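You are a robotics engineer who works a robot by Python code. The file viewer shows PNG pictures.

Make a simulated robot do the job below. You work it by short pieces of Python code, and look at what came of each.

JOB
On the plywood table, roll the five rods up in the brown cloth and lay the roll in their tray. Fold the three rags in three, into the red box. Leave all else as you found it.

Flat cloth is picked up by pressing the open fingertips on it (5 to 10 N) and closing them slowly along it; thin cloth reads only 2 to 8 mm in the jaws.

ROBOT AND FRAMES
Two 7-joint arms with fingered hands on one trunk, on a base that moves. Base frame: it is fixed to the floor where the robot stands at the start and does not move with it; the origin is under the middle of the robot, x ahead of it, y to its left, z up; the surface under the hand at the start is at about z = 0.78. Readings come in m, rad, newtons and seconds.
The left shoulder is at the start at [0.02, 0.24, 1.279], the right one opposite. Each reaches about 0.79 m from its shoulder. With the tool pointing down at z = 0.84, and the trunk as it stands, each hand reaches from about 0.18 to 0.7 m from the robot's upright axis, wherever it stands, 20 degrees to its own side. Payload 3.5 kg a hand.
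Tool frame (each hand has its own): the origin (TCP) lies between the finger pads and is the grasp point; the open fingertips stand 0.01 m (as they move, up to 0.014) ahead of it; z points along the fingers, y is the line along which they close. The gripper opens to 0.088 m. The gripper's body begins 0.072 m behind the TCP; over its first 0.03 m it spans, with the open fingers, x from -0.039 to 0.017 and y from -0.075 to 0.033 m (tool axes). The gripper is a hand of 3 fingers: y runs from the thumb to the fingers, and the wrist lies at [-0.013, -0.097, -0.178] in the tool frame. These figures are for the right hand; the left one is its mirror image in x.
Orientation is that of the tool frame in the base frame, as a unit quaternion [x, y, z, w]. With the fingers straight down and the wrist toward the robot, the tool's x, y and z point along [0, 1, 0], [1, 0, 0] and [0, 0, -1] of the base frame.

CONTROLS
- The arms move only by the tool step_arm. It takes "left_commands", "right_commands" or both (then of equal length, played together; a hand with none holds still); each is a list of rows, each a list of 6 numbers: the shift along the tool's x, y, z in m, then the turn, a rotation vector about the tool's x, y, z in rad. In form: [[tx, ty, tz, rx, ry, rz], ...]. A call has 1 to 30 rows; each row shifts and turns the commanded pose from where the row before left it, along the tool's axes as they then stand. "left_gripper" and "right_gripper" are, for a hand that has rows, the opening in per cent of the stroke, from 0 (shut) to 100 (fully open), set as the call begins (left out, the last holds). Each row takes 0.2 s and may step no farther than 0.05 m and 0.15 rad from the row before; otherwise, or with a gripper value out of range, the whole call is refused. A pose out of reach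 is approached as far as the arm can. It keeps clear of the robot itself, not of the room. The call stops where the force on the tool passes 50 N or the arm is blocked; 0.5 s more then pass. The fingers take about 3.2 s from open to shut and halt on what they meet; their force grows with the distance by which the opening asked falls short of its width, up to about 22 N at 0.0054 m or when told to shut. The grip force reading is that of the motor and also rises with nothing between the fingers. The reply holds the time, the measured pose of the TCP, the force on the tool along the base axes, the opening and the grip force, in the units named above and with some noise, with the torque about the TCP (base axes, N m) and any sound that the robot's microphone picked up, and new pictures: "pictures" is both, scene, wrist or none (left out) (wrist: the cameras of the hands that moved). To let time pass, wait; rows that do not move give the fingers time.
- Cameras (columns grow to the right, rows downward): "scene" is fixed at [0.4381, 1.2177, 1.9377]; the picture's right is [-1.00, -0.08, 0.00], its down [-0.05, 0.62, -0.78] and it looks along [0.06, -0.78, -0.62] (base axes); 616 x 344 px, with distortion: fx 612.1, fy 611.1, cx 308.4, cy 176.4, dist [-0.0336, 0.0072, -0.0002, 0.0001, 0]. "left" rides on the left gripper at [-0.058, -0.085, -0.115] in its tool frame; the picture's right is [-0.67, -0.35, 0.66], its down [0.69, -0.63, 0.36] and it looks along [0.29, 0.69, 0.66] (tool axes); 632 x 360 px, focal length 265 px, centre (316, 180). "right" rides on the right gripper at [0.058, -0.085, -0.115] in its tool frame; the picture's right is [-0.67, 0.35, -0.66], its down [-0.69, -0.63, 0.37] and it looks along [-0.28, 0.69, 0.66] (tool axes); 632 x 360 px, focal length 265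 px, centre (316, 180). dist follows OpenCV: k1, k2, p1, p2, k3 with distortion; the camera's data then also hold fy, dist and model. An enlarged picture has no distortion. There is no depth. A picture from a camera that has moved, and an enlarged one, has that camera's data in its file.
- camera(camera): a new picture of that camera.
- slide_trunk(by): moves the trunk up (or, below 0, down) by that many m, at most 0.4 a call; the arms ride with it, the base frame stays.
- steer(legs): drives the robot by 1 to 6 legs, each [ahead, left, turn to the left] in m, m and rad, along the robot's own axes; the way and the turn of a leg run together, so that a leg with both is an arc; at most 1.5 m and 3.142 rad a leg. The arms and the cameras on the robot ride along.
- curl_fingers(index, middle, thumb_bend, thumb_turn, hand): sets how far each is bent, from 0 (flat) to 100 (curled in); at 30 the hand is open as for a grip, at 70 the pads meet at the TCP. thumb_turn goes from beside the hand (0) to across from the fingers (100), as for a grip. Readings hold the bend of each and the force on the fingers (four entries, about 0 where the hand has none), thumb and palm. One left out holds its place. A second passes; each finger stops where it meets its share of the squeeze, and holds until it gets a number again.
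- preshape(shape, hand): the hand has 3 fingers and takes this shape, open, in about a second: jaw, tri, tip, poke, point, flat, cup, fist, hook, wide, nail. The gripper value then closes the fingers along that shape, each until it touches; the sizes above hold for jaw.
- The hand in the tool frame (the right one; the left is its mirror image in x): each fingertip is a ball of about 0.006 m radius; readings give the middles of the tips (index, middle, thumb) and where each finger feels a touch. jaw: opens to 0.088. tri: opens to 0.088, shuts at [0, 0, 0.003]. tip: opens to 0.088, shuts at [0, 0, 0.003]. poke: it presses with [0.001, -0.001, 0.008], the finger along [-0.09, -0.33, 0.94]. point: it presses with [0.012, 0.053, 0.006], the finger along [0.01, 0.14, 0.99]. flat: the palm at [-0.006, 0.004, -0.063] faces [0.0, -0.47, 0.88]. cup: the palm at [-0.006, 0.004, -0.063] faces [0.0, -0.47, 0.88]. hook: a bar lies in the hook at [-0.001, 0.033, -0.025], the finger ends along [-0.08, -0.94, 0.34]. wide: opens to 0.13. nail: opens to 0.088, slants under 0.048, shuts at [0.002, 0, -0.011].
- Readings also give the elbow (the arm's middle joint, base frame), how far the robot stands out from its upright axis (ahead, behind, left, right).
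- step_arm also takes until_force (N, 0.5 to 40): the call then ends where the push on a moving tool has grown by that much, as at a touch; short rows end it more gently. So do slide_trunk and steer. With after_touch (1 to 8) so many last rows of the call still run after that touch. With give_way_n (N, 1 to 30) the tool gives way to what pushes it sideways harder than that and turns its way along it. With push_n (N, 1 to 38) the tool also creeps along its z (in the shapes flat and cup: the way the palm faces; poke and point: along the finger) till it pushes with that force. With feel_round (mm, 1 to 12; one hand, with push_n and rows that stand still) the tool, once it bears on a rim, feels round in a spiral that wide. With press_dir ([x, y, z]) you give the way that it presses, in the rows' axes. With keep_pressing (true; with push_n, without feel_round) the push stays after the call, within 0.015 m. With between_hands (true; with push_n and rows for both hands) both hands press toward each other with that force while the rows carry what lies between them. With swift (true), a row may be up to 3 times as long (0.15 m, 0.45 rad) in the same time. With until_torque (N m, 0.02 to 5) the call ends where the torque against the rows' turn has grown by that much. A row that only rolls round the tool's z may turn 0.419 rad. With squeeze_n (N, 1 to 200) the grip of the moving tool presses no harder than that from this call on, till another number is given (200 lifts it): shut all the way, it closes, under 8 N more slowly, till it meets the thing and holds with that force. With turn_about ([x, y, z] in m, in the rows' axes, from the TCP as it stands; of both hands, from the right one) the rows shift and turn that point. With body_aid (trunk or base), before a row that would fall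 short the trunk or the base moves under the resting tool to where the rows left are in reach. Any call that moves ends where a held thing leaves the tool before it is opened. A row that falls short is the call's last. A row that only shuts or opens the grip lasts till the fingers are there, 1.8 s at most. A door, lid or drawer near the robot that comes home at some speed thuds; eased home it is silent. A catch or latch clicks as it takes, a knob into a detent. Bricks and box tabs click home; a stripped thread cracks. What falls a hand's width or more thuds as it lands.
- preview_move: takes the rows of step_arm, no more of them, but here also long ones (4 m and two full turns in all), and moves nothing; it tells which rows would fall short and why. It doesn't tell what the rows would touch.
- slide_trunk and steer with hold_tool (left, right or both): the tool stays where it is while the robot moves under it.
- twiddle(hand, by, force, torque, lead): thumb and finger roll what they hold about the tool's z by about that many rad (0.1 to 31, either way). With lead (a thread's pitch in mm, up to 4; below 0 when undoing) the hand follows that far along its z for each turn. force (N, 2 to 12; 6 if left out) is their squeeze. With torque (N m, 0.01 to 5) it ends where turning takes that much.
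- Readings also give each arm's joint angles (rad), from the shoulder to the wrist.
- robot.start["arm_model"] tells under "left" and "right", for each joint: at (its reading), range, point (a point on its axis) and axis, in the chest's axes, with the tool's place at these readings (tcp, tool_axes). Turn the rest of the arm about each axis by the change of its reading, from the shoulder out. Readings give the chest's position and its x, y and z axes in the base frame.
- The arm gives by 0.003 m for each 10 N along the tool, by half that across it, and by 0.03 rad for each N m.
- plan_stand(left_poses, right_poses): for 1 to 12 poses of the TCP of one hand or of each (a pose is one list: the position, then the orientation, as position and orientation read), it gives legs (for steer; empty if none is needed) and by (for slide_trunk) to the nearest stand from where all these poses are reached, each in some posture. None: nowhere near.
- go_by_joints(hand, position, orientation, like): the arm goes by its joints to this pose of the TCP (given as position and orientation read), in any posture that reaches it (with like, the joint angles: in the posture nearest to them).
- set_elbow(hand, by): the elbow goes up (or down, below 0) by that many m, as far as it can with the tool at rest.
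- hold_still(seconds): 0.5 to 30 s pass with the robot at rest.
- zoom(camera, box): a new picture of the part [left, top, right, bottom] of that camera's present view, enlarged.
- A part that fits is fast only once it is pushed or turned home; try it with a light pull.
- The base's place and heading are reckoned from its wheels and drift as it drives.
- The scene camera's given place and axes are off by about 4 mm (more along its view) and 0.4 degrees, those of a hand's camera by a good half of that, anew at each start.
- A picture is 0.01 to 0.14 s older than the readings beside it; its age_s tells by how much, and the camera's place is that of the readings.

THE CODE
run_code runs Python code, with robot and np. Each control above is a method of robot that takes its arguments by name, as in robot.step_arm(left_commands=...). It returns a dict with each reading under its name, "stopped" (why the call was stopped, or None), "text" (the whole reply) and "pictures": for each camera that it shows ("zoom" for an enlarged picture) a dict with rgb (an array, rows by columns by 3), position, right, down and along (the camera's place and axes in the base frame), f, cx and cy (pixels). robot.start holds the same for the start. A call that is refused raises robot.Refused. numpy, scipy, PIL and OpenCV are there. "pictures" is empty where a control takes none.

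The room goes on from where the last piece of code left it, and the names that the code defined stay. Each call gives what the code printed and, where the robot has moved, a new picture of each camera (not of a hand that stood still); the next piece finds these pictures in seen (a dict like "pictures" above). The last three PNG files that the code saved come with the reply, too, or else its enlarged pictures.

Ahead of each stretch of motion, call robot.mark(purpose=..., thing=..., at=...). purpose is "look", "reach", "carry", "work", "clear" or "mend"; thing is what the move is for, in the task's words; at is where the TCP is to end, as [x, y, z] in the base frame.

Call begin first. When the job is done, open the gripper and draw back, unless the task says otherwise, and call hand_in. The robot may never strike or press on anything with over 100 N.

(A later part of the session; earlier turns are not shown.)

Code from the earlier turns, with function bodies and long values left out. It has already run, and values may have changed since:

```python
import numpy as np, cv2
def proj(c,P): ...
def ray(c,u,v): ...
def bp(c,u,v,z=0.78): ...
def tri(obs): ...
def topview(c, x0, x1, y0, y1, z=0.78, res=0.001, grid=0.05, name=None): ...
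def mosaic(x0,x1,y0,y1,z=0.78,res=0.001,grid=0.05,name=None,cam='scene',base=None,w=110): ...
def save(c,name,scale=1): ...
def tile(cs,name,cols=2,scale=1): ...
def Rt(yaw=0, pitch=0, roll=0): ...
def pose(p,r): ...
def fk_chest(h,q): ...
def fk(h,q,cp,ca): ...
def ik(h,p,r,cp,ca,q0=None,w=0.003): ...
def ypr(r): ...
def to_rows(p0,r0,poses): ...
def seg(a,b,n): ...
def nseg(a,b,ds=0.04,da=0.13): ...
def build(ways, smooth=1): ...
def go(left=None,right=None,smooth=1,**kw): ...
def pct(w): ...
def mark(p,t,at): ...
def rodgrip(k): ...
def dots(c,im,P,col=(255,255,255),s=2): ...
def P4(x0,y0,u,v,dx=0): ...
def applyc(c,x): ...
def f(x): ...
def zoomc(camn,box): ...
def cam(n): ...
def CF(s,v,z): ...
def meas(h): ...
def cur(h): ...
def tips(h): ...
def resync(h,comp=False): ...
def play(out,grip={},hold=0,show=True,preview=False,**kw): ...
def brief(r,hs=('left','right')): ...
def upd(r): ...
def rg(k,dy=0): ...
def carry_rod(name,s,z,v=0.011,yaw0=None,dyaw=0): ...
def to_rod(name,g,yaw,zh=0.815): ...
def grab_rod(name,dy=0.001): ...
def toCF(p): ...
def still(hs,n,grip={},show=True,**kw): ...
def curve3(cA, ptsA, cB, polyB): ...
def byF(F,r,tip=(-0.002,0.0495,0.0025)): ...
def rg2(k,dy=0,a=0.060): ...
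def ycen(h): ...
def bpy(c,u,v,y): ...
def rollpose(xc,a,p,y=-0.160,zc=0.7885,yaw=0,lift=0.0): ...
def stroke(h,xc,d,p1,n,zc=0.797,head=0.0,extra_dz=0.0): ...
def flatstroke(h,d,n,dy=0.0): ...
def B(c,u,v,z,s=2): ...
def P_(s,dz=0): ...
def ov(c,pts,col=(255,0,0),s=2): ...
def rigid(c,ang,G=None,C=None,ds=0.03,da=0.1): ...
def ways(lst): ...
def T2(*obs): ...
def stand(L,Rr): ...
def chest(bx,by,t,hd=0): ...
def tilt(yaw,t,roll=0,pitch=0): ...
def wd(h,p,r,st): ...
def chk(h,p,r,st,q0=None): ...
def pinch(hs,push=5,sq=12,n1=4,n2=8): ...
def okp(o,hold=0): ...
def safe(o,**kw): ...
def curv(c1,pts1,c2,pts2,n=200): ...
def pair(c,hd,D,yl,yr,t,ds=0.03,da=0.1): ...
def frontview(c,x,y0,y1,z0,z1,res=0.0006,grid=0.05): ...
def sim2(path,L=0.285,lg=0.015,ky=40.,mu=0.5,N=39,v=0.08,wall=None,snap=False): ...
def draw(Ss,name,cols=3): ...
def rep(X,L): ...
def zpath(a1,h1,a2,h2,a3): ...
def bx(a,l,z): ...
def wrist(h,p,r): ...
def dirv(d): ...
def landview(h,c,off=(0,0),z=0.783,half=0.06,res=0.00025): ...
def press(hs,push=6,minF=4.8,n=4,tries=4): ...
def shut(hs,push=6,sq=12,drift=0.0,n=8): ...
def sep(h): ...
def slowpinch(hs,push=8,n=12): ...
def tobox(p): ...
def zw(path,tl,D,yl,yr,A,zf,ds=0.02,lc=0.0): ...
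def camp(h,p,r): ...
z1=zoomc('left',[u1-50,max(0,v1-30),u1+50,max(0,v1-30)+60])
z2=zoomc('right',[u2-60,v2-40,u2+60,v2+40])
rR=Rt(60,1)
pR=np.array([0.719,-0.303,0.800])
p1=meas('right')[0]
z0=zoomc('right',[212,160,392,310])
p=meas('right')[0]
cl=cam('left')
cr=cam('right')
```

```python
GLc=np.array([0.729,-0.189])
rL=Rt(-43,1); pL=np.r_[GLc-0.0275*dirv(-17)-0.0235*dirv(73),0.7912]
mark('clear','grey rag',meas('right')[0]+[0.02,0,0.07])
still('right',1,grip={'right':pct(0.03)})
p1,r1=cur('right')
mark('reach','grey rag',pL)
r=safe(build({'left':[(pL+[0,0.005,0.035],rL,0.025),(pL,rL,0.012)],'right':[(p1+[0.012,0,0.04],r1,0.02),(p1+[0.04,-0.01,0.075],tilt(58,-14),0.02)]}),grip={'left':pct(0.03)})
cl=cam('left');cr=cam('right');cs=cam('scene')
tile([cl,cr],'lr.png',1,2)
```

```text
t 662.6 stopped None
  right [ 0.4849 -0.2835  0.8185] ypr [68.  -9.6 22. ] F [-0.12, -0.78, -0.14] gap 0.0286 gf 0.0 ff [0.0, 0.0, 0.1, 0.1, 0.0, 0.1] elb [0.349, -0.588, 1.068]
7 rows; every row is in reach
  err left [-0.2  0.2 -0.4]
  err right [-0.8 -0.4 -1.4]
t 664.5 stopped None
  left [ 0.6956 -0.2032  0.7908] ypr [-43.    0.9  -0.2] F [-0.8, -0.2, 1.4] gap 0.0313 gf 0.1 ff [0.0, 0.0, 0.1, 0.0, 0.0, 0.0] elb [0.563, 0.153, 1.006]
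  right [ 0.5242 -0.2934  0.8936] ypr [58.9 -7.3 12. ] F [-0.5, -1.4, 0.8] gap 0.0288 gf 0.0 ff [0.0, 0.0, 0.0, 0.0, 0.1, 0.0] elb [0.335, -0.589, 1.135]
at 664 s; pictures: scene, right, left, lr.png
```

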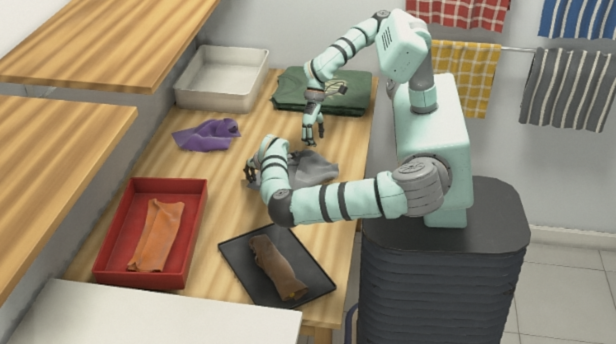

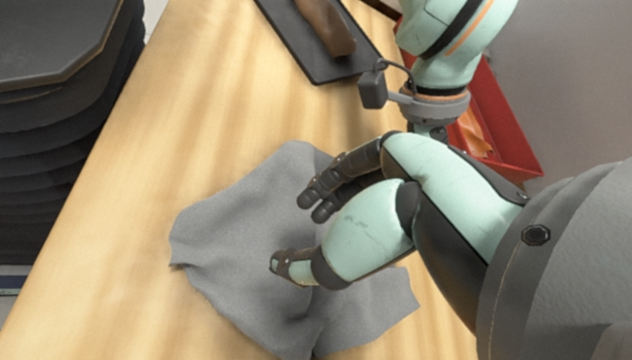

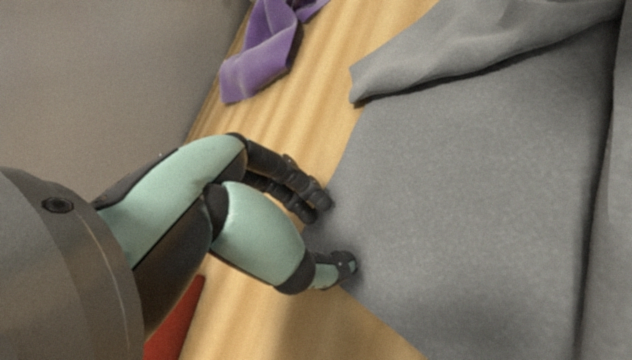

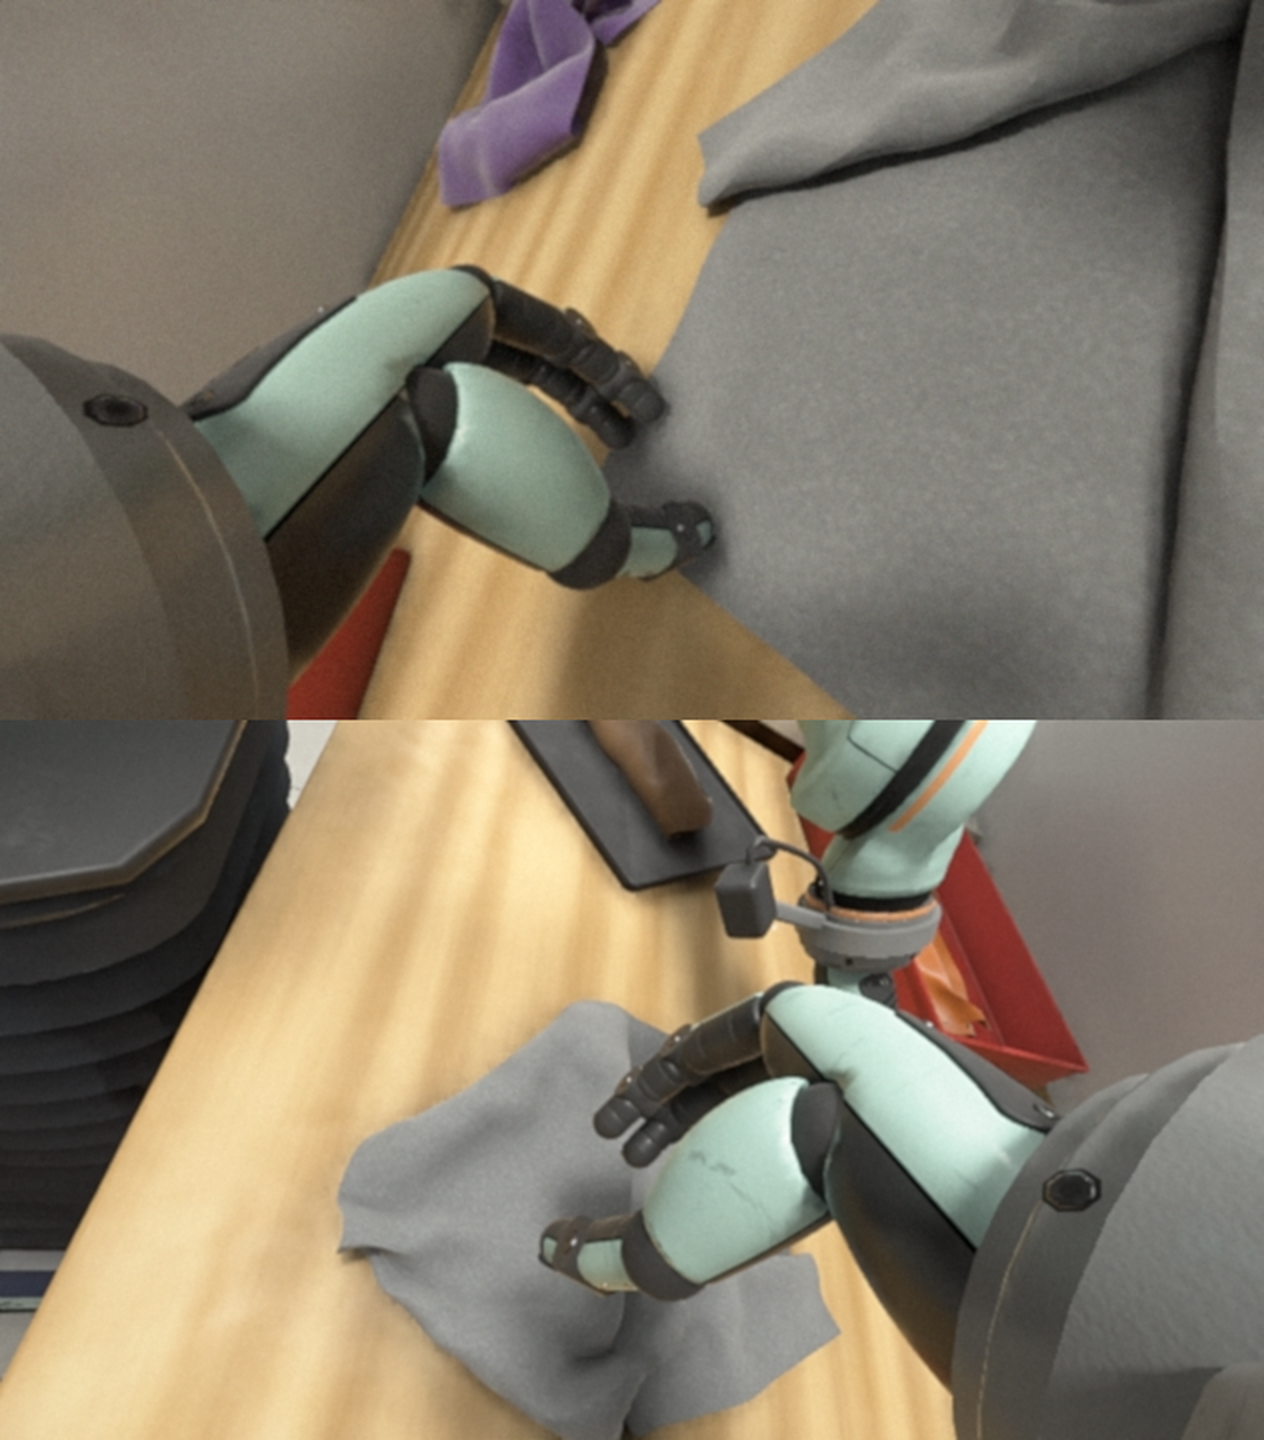

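```python
mark('reach','grey rag',pL)
r=slowpinch('left')
print(T2((cl,697,133),(cr,840,612)))
pR=np.array([0.6935,-0.3288,0.797]); rRp=Rt(22,-11)
if sep('left')>0.007:
    mark('reach','grey rag',pR)
    r=safe(build({'right':[(pR+[-0.035,-0.005,0.06],Rt(30,-9),0.03),(pR+[0,0,0.022],rRp,0.02),(pR,rRp,0.008)]}))
    r=press(['right'],push=4,minF=2.5,n=3)
cl=cam('left');cr=cam('right')
tile([cl,cr],'lr.png',1,2)
```

```text
press 0 [0.7908] [6.2] [[0.0, 0.1, 0.0, 0.0, 0.1, 0.1]]
t 669.7 stopped None
  left [ 0.696  -0.2039  0.7909] ypr [-43.    1.   -0.1] F [0.07, 0.0, 7.92] gap 0.0 gf 6.9 ff [0.0, 0.0, 0.0, 0.0, 0.0, 0.0] elb [0.563, 0.152, 1.005]
  sep [0.008]
(array([ 0.7269, -0.3391,  0.779 ]), array([0.001, 0.001]))
11 rows; every row is in reach
  err right [-0.4  0.2 -1.1]
t 672.3 stopped None
  right [ 0.6931 -0.3286  0.7959] ypr [ 22.4 -10.9  -0.1] F [0.4, -1.4, 1.8] gap 0.0288 gf 0.0 ff [0.0, 0.1, 0.0, 0.1, 0.0, 0.0] elb [0.423, -0.55, 1.023]
  press 0 [0.7953] [1.94] [[0.1, 0.0, 0.0, 0.0, 0.0, 0.0]]
  press 1 [0.7949] [3.56] [[0.0, 0.0, 0.0, 0.0, 0.1, 0.0]]
at 674 s; pictures: scene, right, left, lr.png
```

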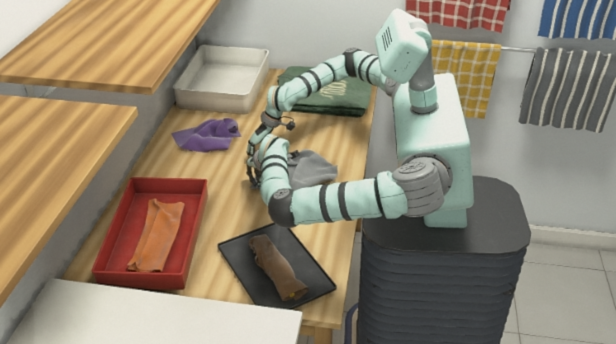

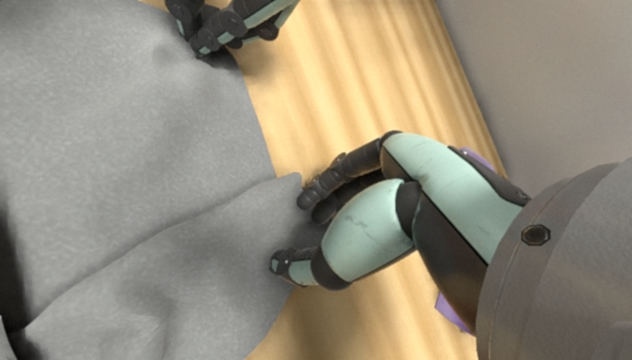

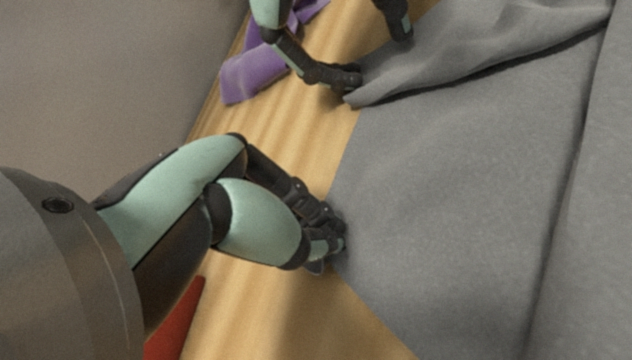

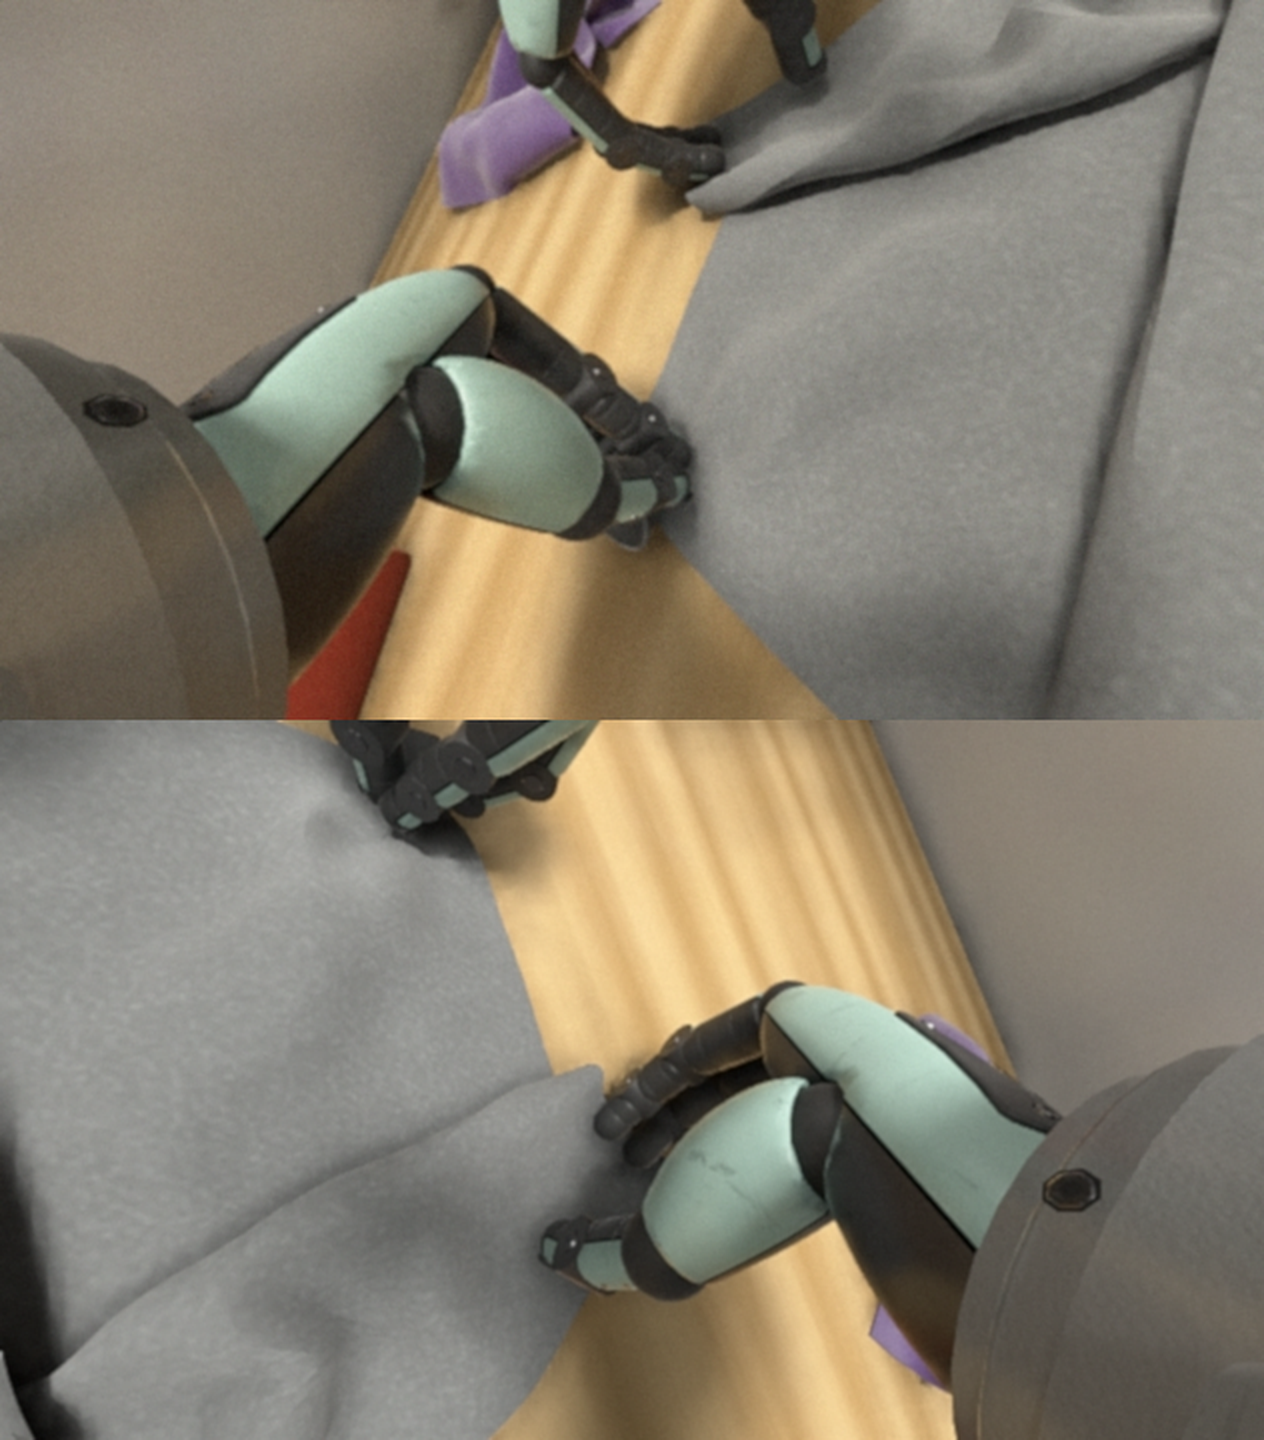

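```python
p=meas('left')[0]; q=p+[0.012,0.054,0.014]
mark('work','grey rag',q)
r=safe(build({'left':[(p+[0,0.004,0.01],rL,0.006),(q,Rt(-40,1),0.014)]})); print(sep('left'))
cl=cam('left');cr=cam('right')
tile([cl,cr],'lr.png',1,2)
```

```text
7 rows; every row is in reach
  err left [-0.3 -0.1 -0.2]
t 676.2 stopped None
  left [ 0.7077 -0.15    0.8047] ypr [-39.9   1.1  -0. ] F [0.9, 0.6, 0.3] gap 0.0 gf 3.1 ff [0.0, 0.0, 0.1, 0.0, 0.0, 0.0] elb [0.565, 0.202, 1.012]
0.0066
at 677 s; pictures: scene, left, lr.png
```

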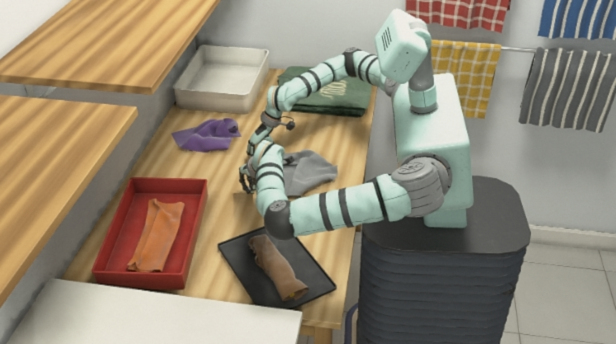

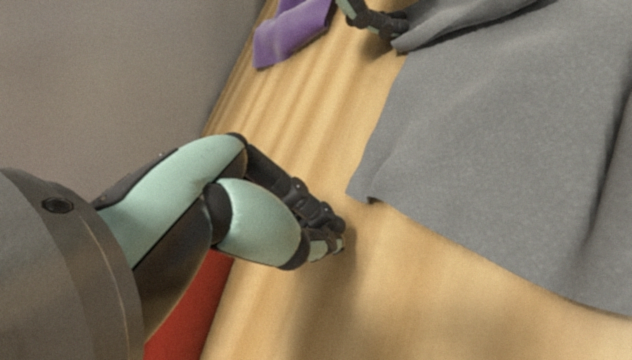

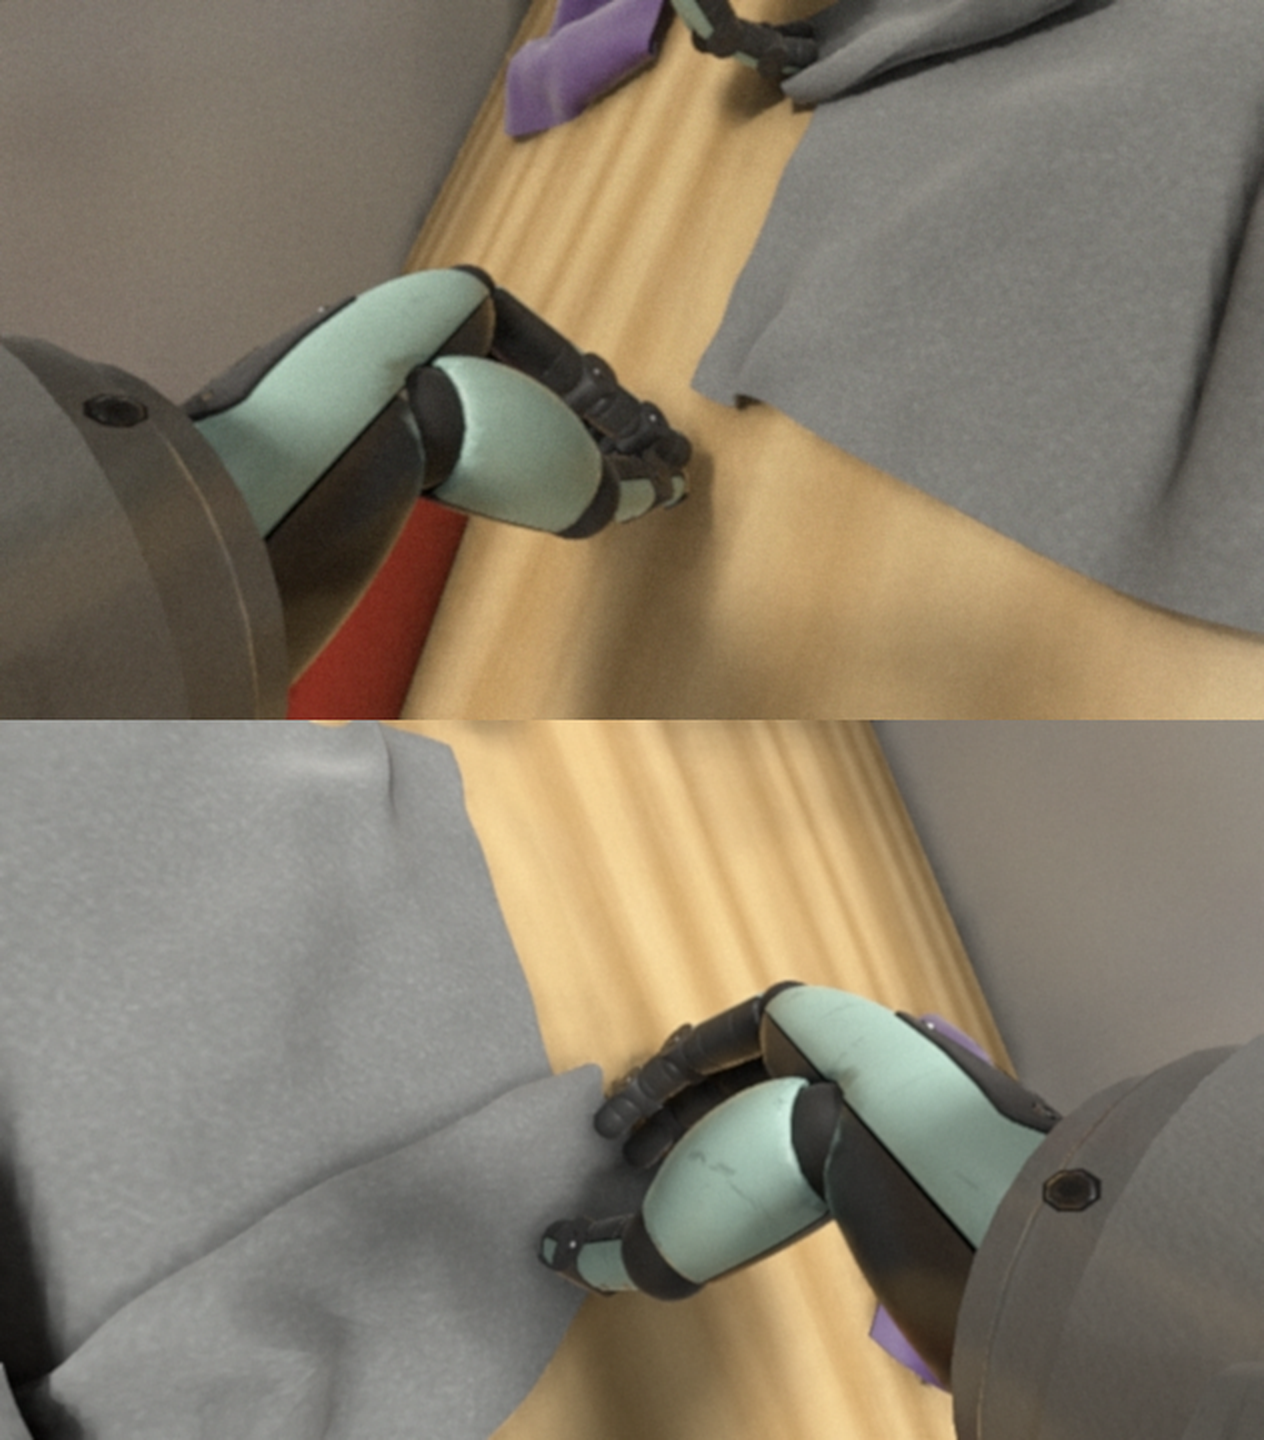

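```python
GL=T2((cl,693,385),(cr,451,25)); print(GL, B(cl,1000,535,0.783), B(cl,770,225,0.783))
GLc=GL[0][:2]
rL=Rt(-32,1); pL=np.r_[GLc-0.034*dirv(-16)-0.023*dirv(74),0.7912]; print(pL)
p=meas('left')[0]
mark('mend','grey rag',pL)
r=safe(build({'left':[(pL+[0,0.006,0.018],rL,0.011),(pL,rL,0.007)]}),grip={'left':pct(0.039)})
r=press(['left'],push=5,minF=3.5,n=3)
tile([zoomc('left',[240,160,420,310])],'z.png',1)
```

```text
(array([ 0.7257, -0.1807,  0.7772]), array([0.0001, 0.0001])) [ 0.6294 -0.153   0.783 ] [ 0.7072 -0.24    0.783 ]
[ 0.6867 -0.1934  0.7912]
7 rows; every row is in reach
  err left [-0.2  0.2 -0.3]
t 678.5 stopped None
  left [ 0.6865 -0.1932  0.7909] ypr [-32.1   1.1   0.3] F [-0.4, -0.2, 4.6] gap 0.0382 gf 0.0 ff [0.0, 0.1, 0.1, 0.1, 0.0, 0.1] elb [0.561, 0.154, 0.999]
  press 0 [0.7907] [4.01] [[0.1, 0.1, 0.1, 0.0, 0.0, 0.0]]
at 679 s; pictures: scene, left, z.png
```

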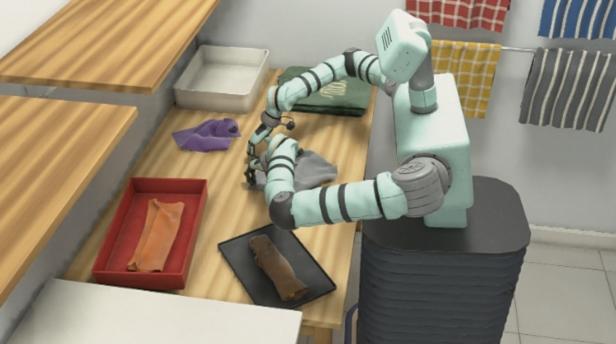

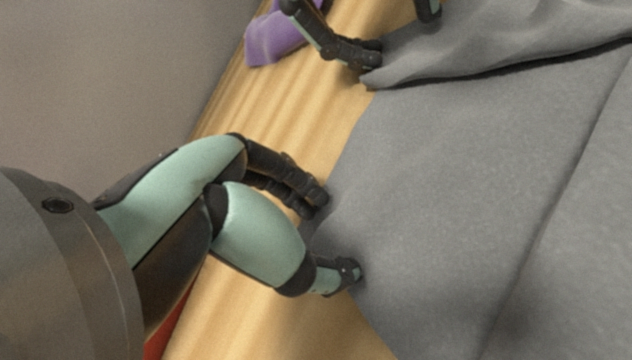

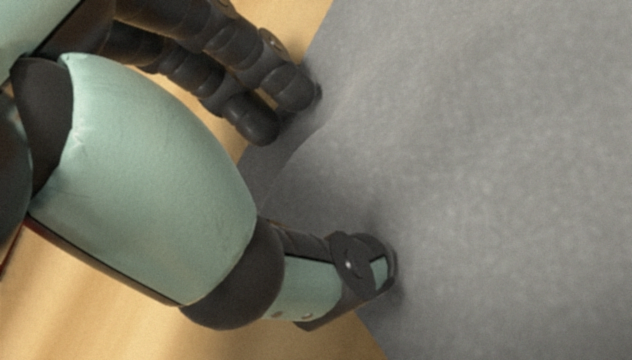

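```python
r=slowpinch('left',n=15)
tile([zoomc('left',[240,160,420,310]),zoomc('right',[130,0,300,100])],'z.png',2)
```

```text
press 0 [0.7909] [7.45] [[0.1, 0.0, 0.1, 0.1, 0.0, 0.1]]
t 685.4 stopped None
  left [ 0.6859 -0.1931  0.7911] ypr [-32.2   1.1   0.3] F [-1.36, -0.1, 7.59] gap 0.0 gf 7.1 ff [0.0, 0.0, 0.1, 0.0, 0.1, 0.0] elb [0.56, 0.154, 0.998]
  sep [0.0118]
at 685 s; pictures: scene, left, z.png
```

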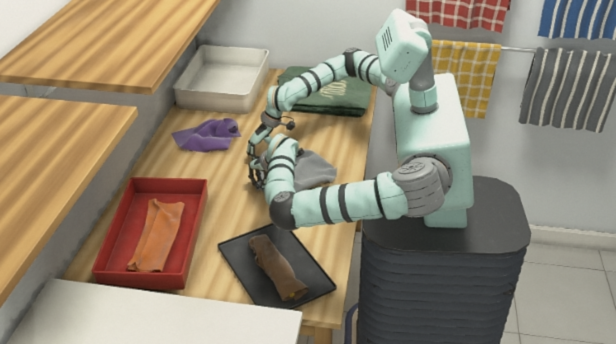

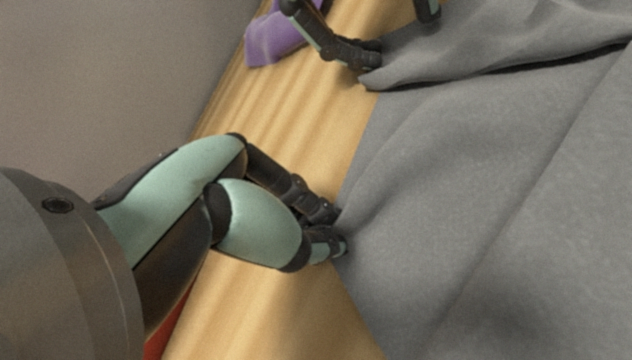

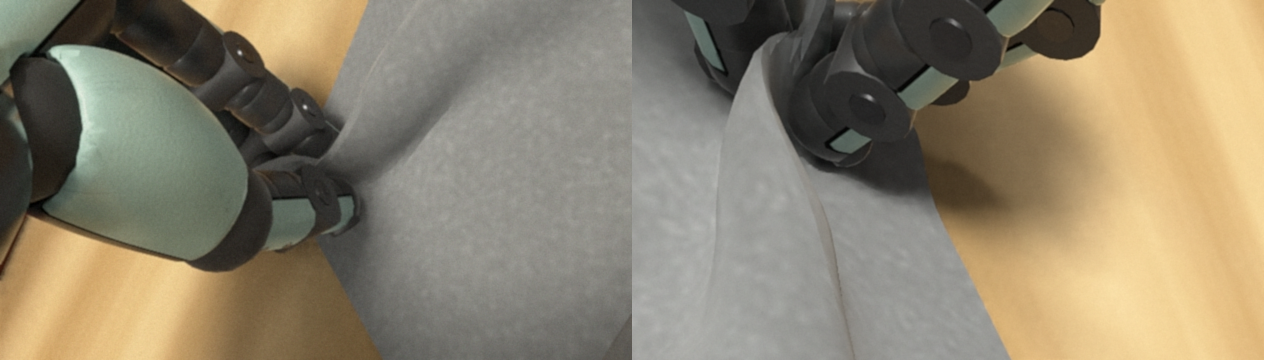

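```python
p=meas('left')[0]; q=p+[0.012,0.054,0.012]
mark('work','grey rag',q)
r=safe(build({'left':[(p+[0,0.004,0.009],rL,0.006),(q,Rt(-28,1),0.014)]})); print(sep('left'))
cl=cam('left');cr=cam('right')
tile([cl,cr],'lr.png',1,2)
```

```text
6 rows; every row is in reach
  err left [ 0.1 -0.1 -1.4]
t 687.1 stopped None
  left [ 0.698  -0.1392  0.8017] ypr [-27.7   1.   -0.3] F [0.7, -1.2, -1.3] gap 0.0 gf 7.3 ff [0.0, 0.1, 0.1, 0.0, 0.0, 0.1] elb [0.562, 0.203, 1.002]
0.0118
at 687 s; pictures: scene, left, lr.png
```

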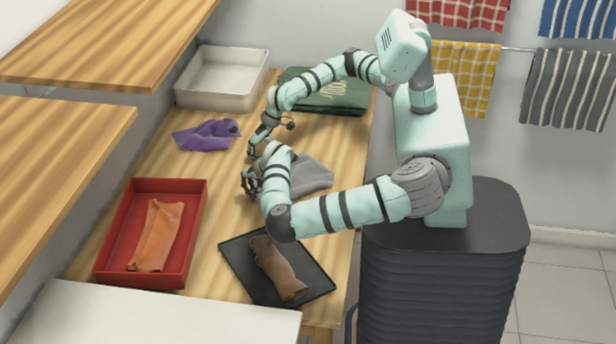

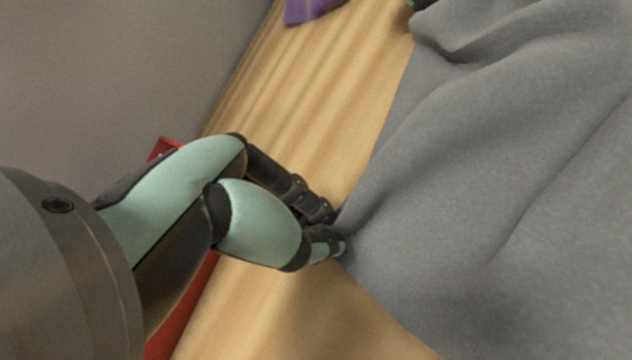

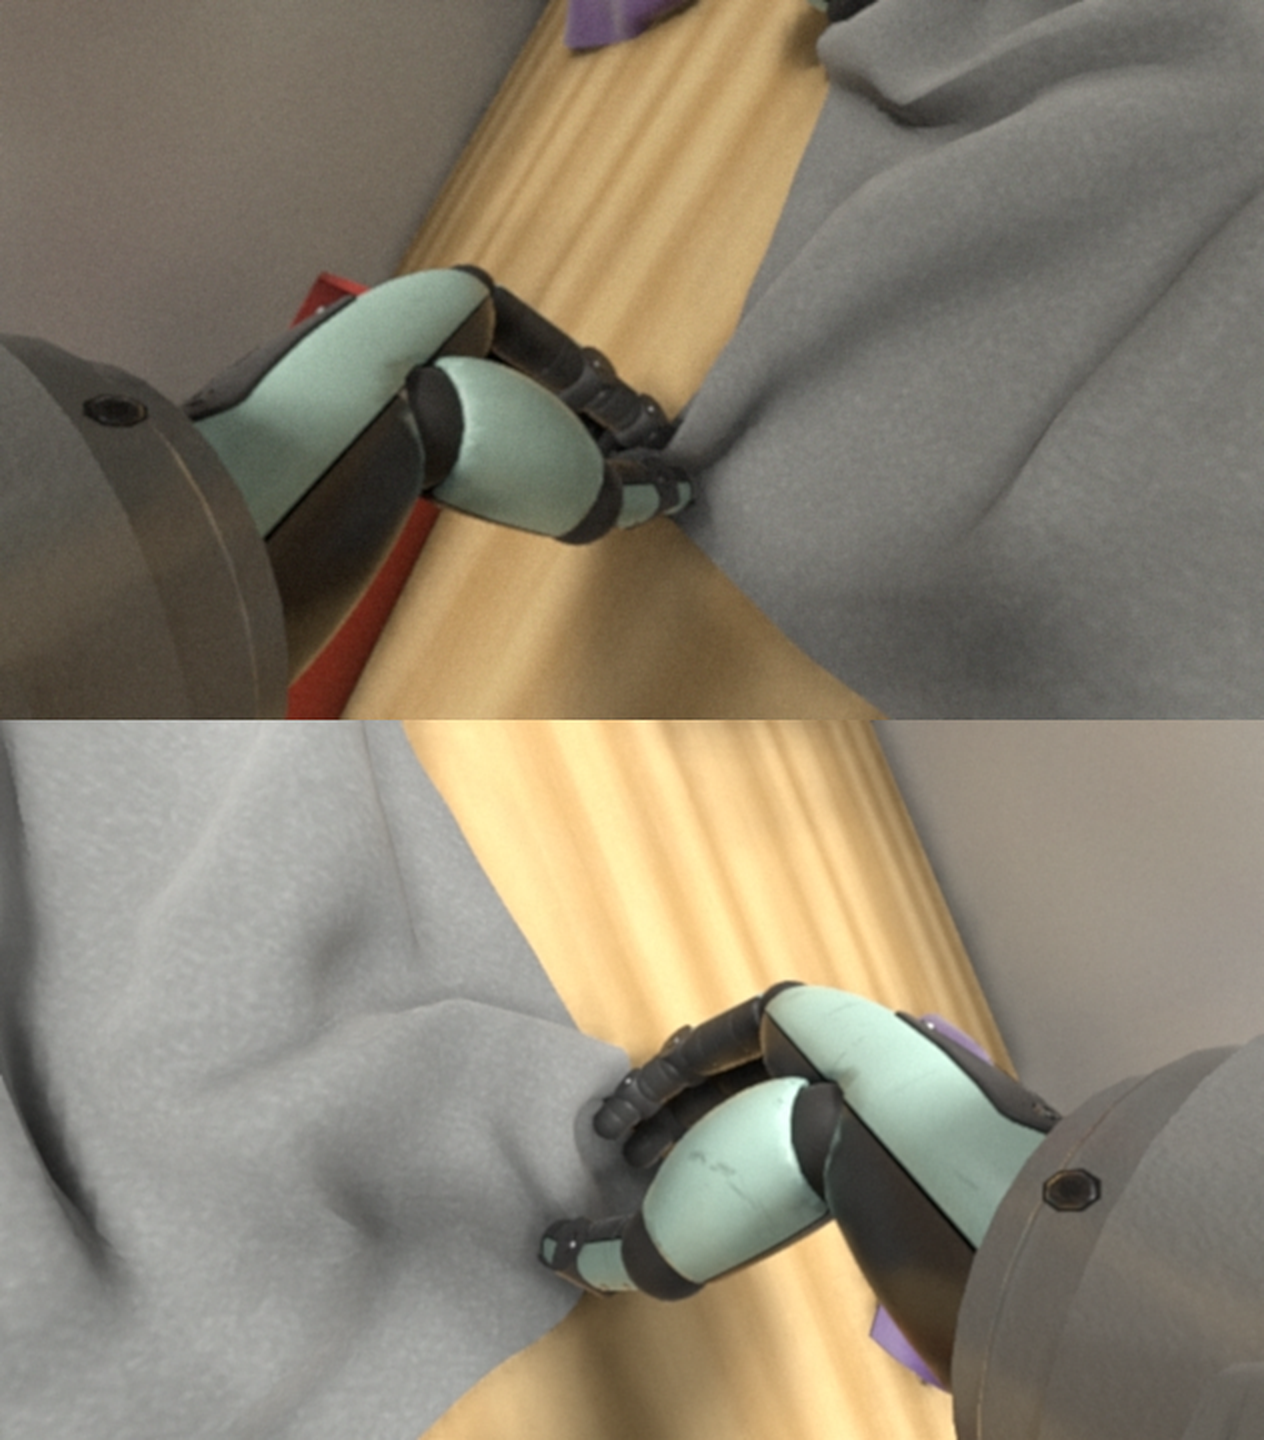

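```python
p=meas('left')[0]; q=p+[0.002,0.014,0.0]
rR=Rt(22,1); pR=np.r_[meas('right')[0][:2]-0.005*dirv(22),0.7915]
mark('reach','grey rag',pR)
r=safe(build({'left':[(q,Rt(-26,1),0.005)],'right':[(pR,rR,0.003,0.05)]}),grip={'right':pct(0.039)})
z0=zoomc('right',[212,140,392,310])
r=slowpinch('right',n=15)
tile([z0,zoomc('right',[212,140,392,310]),zoomc('left',[350,0,520,95])],'z.png',2)
```

```text
5 rows; every row is in reach
  err left [ 0.4  0.3 -0.8]
  err right [0.1 0.1 0.3]
t 688.5 stopped None
  left [ 0.7004 -0.1249  0.8009] ypr [-26.1   0.7  -0.3] F [-1.3, -0.1, 0.7] gap 0.0 gf 7.3 ff [0.1, 0.1, 0.0, 0.0, 0.0, 0.0] elb [0.56, 0.214, 1.002]
  right [ 0.6886 -0.3305  0.7918] ypr [22.   0.7  0. ] F [1.7, -0.3, 0.1] gap 0.0382 gf 0.0 ff [0.0, 0.0, 0.1, 0.0, 0.0, 0.0] elb [0.386, -0.567, 1.017]
  press 0 [0.7907] [6.8] [[0.0, 0.1, 0.0, 0.0, 0.0, 0.1]]
t 694.8 stopped None
  right [ 0.689  -0.3306  0.7917] ypr [22.   0.7 -0.1] F [0.28, -1.82, 7.86] gap 0.0 gf 7.3 ff [0.0, 0.1, 0.1, 0.0, 0.1, 0.0] elb [0.387, -0.567, 1.016]
  sep [0.0133]
at 695 s; pictures: scene, right, left, z.png
```

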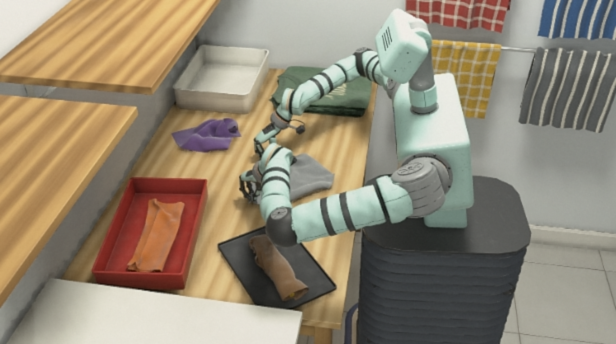

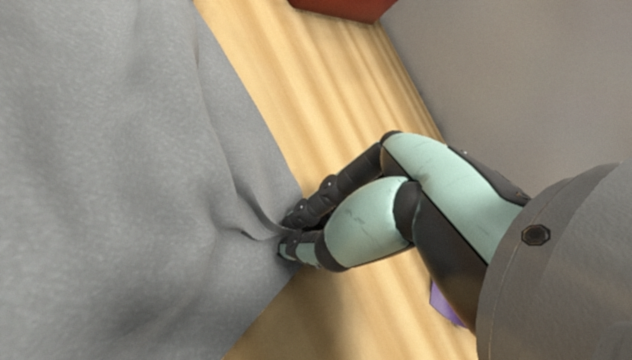

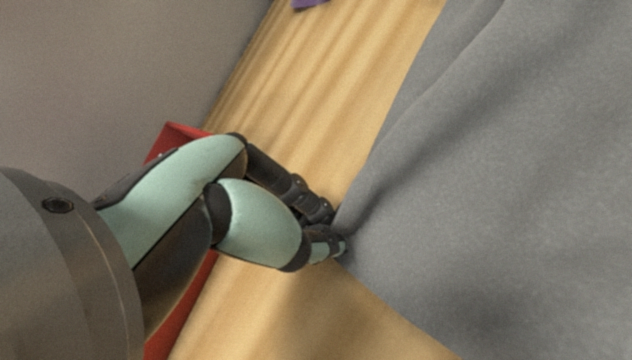

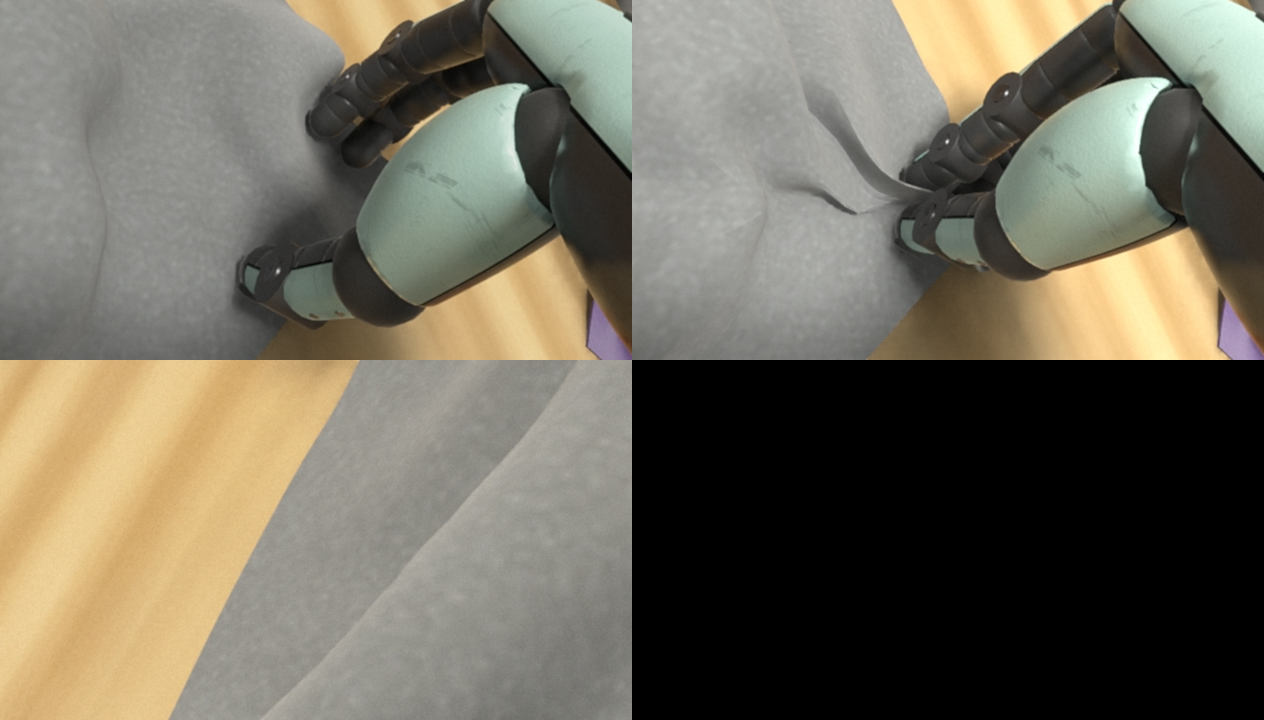

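```python
pl,pr=meas('left')[0],meas('right')[0]; c0=(pl+pr)/2; D0=np.linalg.norm(pl-pr); hd0=np.degrees(np.arctan2(*(pl-pr)[[1,0]]))-90
yl,yr=-26-hd0,22-hd0; print(c0,D0,hd0,yl,yr); DD=D0-0.002
W=[pair([c0[0]-0.003,c0[1],0.81],hd0,DD,yl,yr,0,0.008),pair([0.68,-0.226,0.865],hd0,DD,yl,yr,3,0.02),pair([0.68,-0.22,0.97],-2,DD,yl-5,yr+5,14,0.03),pair([0.71,-0.19,1.125],0,DD,yl-10,yr+10,27,0.03)]
mark('carry','grey rag',W[-1]['left'][0])
r=safe(build(ways(W)))
print(sep('left'),sep('right'))
cl=cam('left');cr=cam('right');cs=cam('scene')
u,v=proj(cs,np.array([0.71,-0.19,0.97]))
save(zoomc('scene',[u-110,v-75,u+110,v+75]),'z.png',1.5)
a=frontview(cr,0.705,-0.38,0.0,0.78,1.16); b=frontview(cl,0.705,-0.38,0.0,0.78,1.16)
tile([a,b],'t.png',2,1)
```

```text
[ 0.6944 -0.2277  0.7963] 0.20628843884231612 -3.0040199786950836 -22.995980021304916 25.004019978695084
16 rows; every row is in reach
  err left [ 0.9  1.5 -1.8]
  err right [-0.9 -1.4 -1.1]
t 698.7 stopped None
  left [ 0.7109 -0.0864  1.1232] ypr [-35.9  22.3  15.3] F [-0.7, -2.1, 0.9] gap 0.0 gf 6.8 ff [0.0, 0.1, 0.0, 0.0, 0.0, 0.0] elb [0.56, 0.255, 1.175]
  right [ 0.7091 -0.2935  1.1239] ypr [ 37.9  21.9 -16.3] F [1.4, -1.2, 0.2] gap 0.0 gf 7.0 ff [0.1, 0.1, 0.0, 0.0, 0.1, 0.0] elb [0.397, -0.568, 1.144]
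0.0102 0.0106
at 699 s; pictures: scene, right, left, z.png, t.png
```

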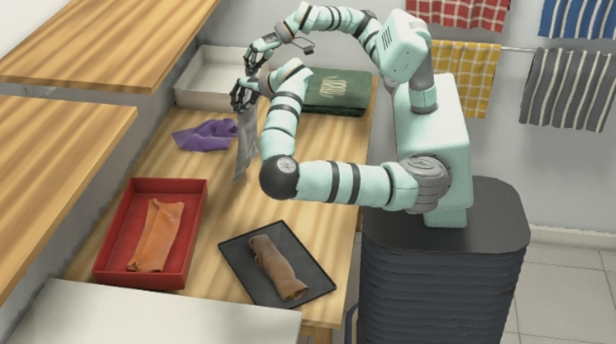

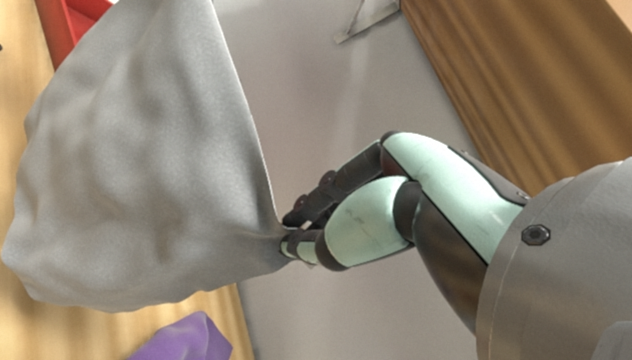

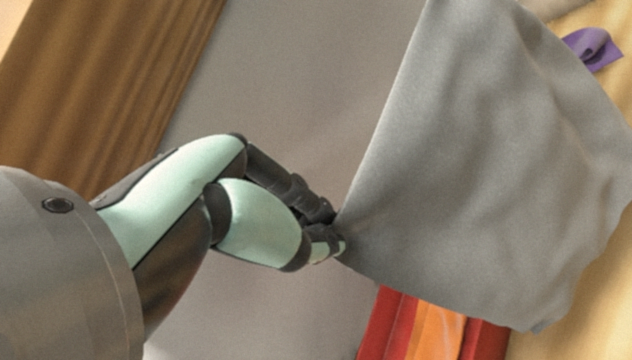

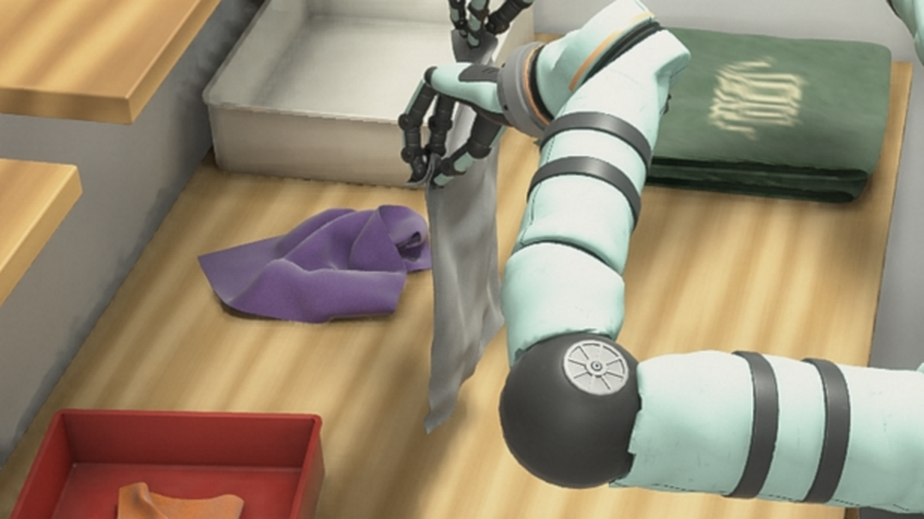

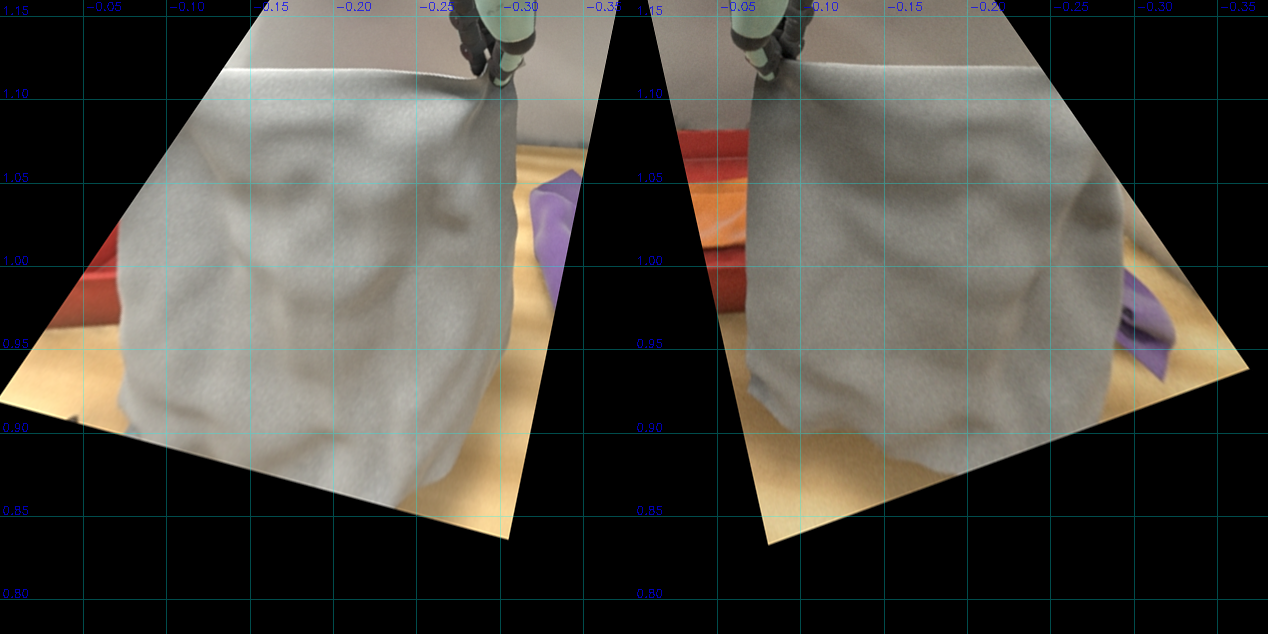

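```python
za=zoomc('right',[0,220,200,335]); zb=zoomc('left',[520,30,632,220]); zc_=zoomc('left',[480,240,632,345]); zs=zoomc('scene',[u-40,v-5,u+40,v+60])
tile([za,zb,zc_,zs],'z.png',2)
```

```text
at 702 s; pictures: z.png
```

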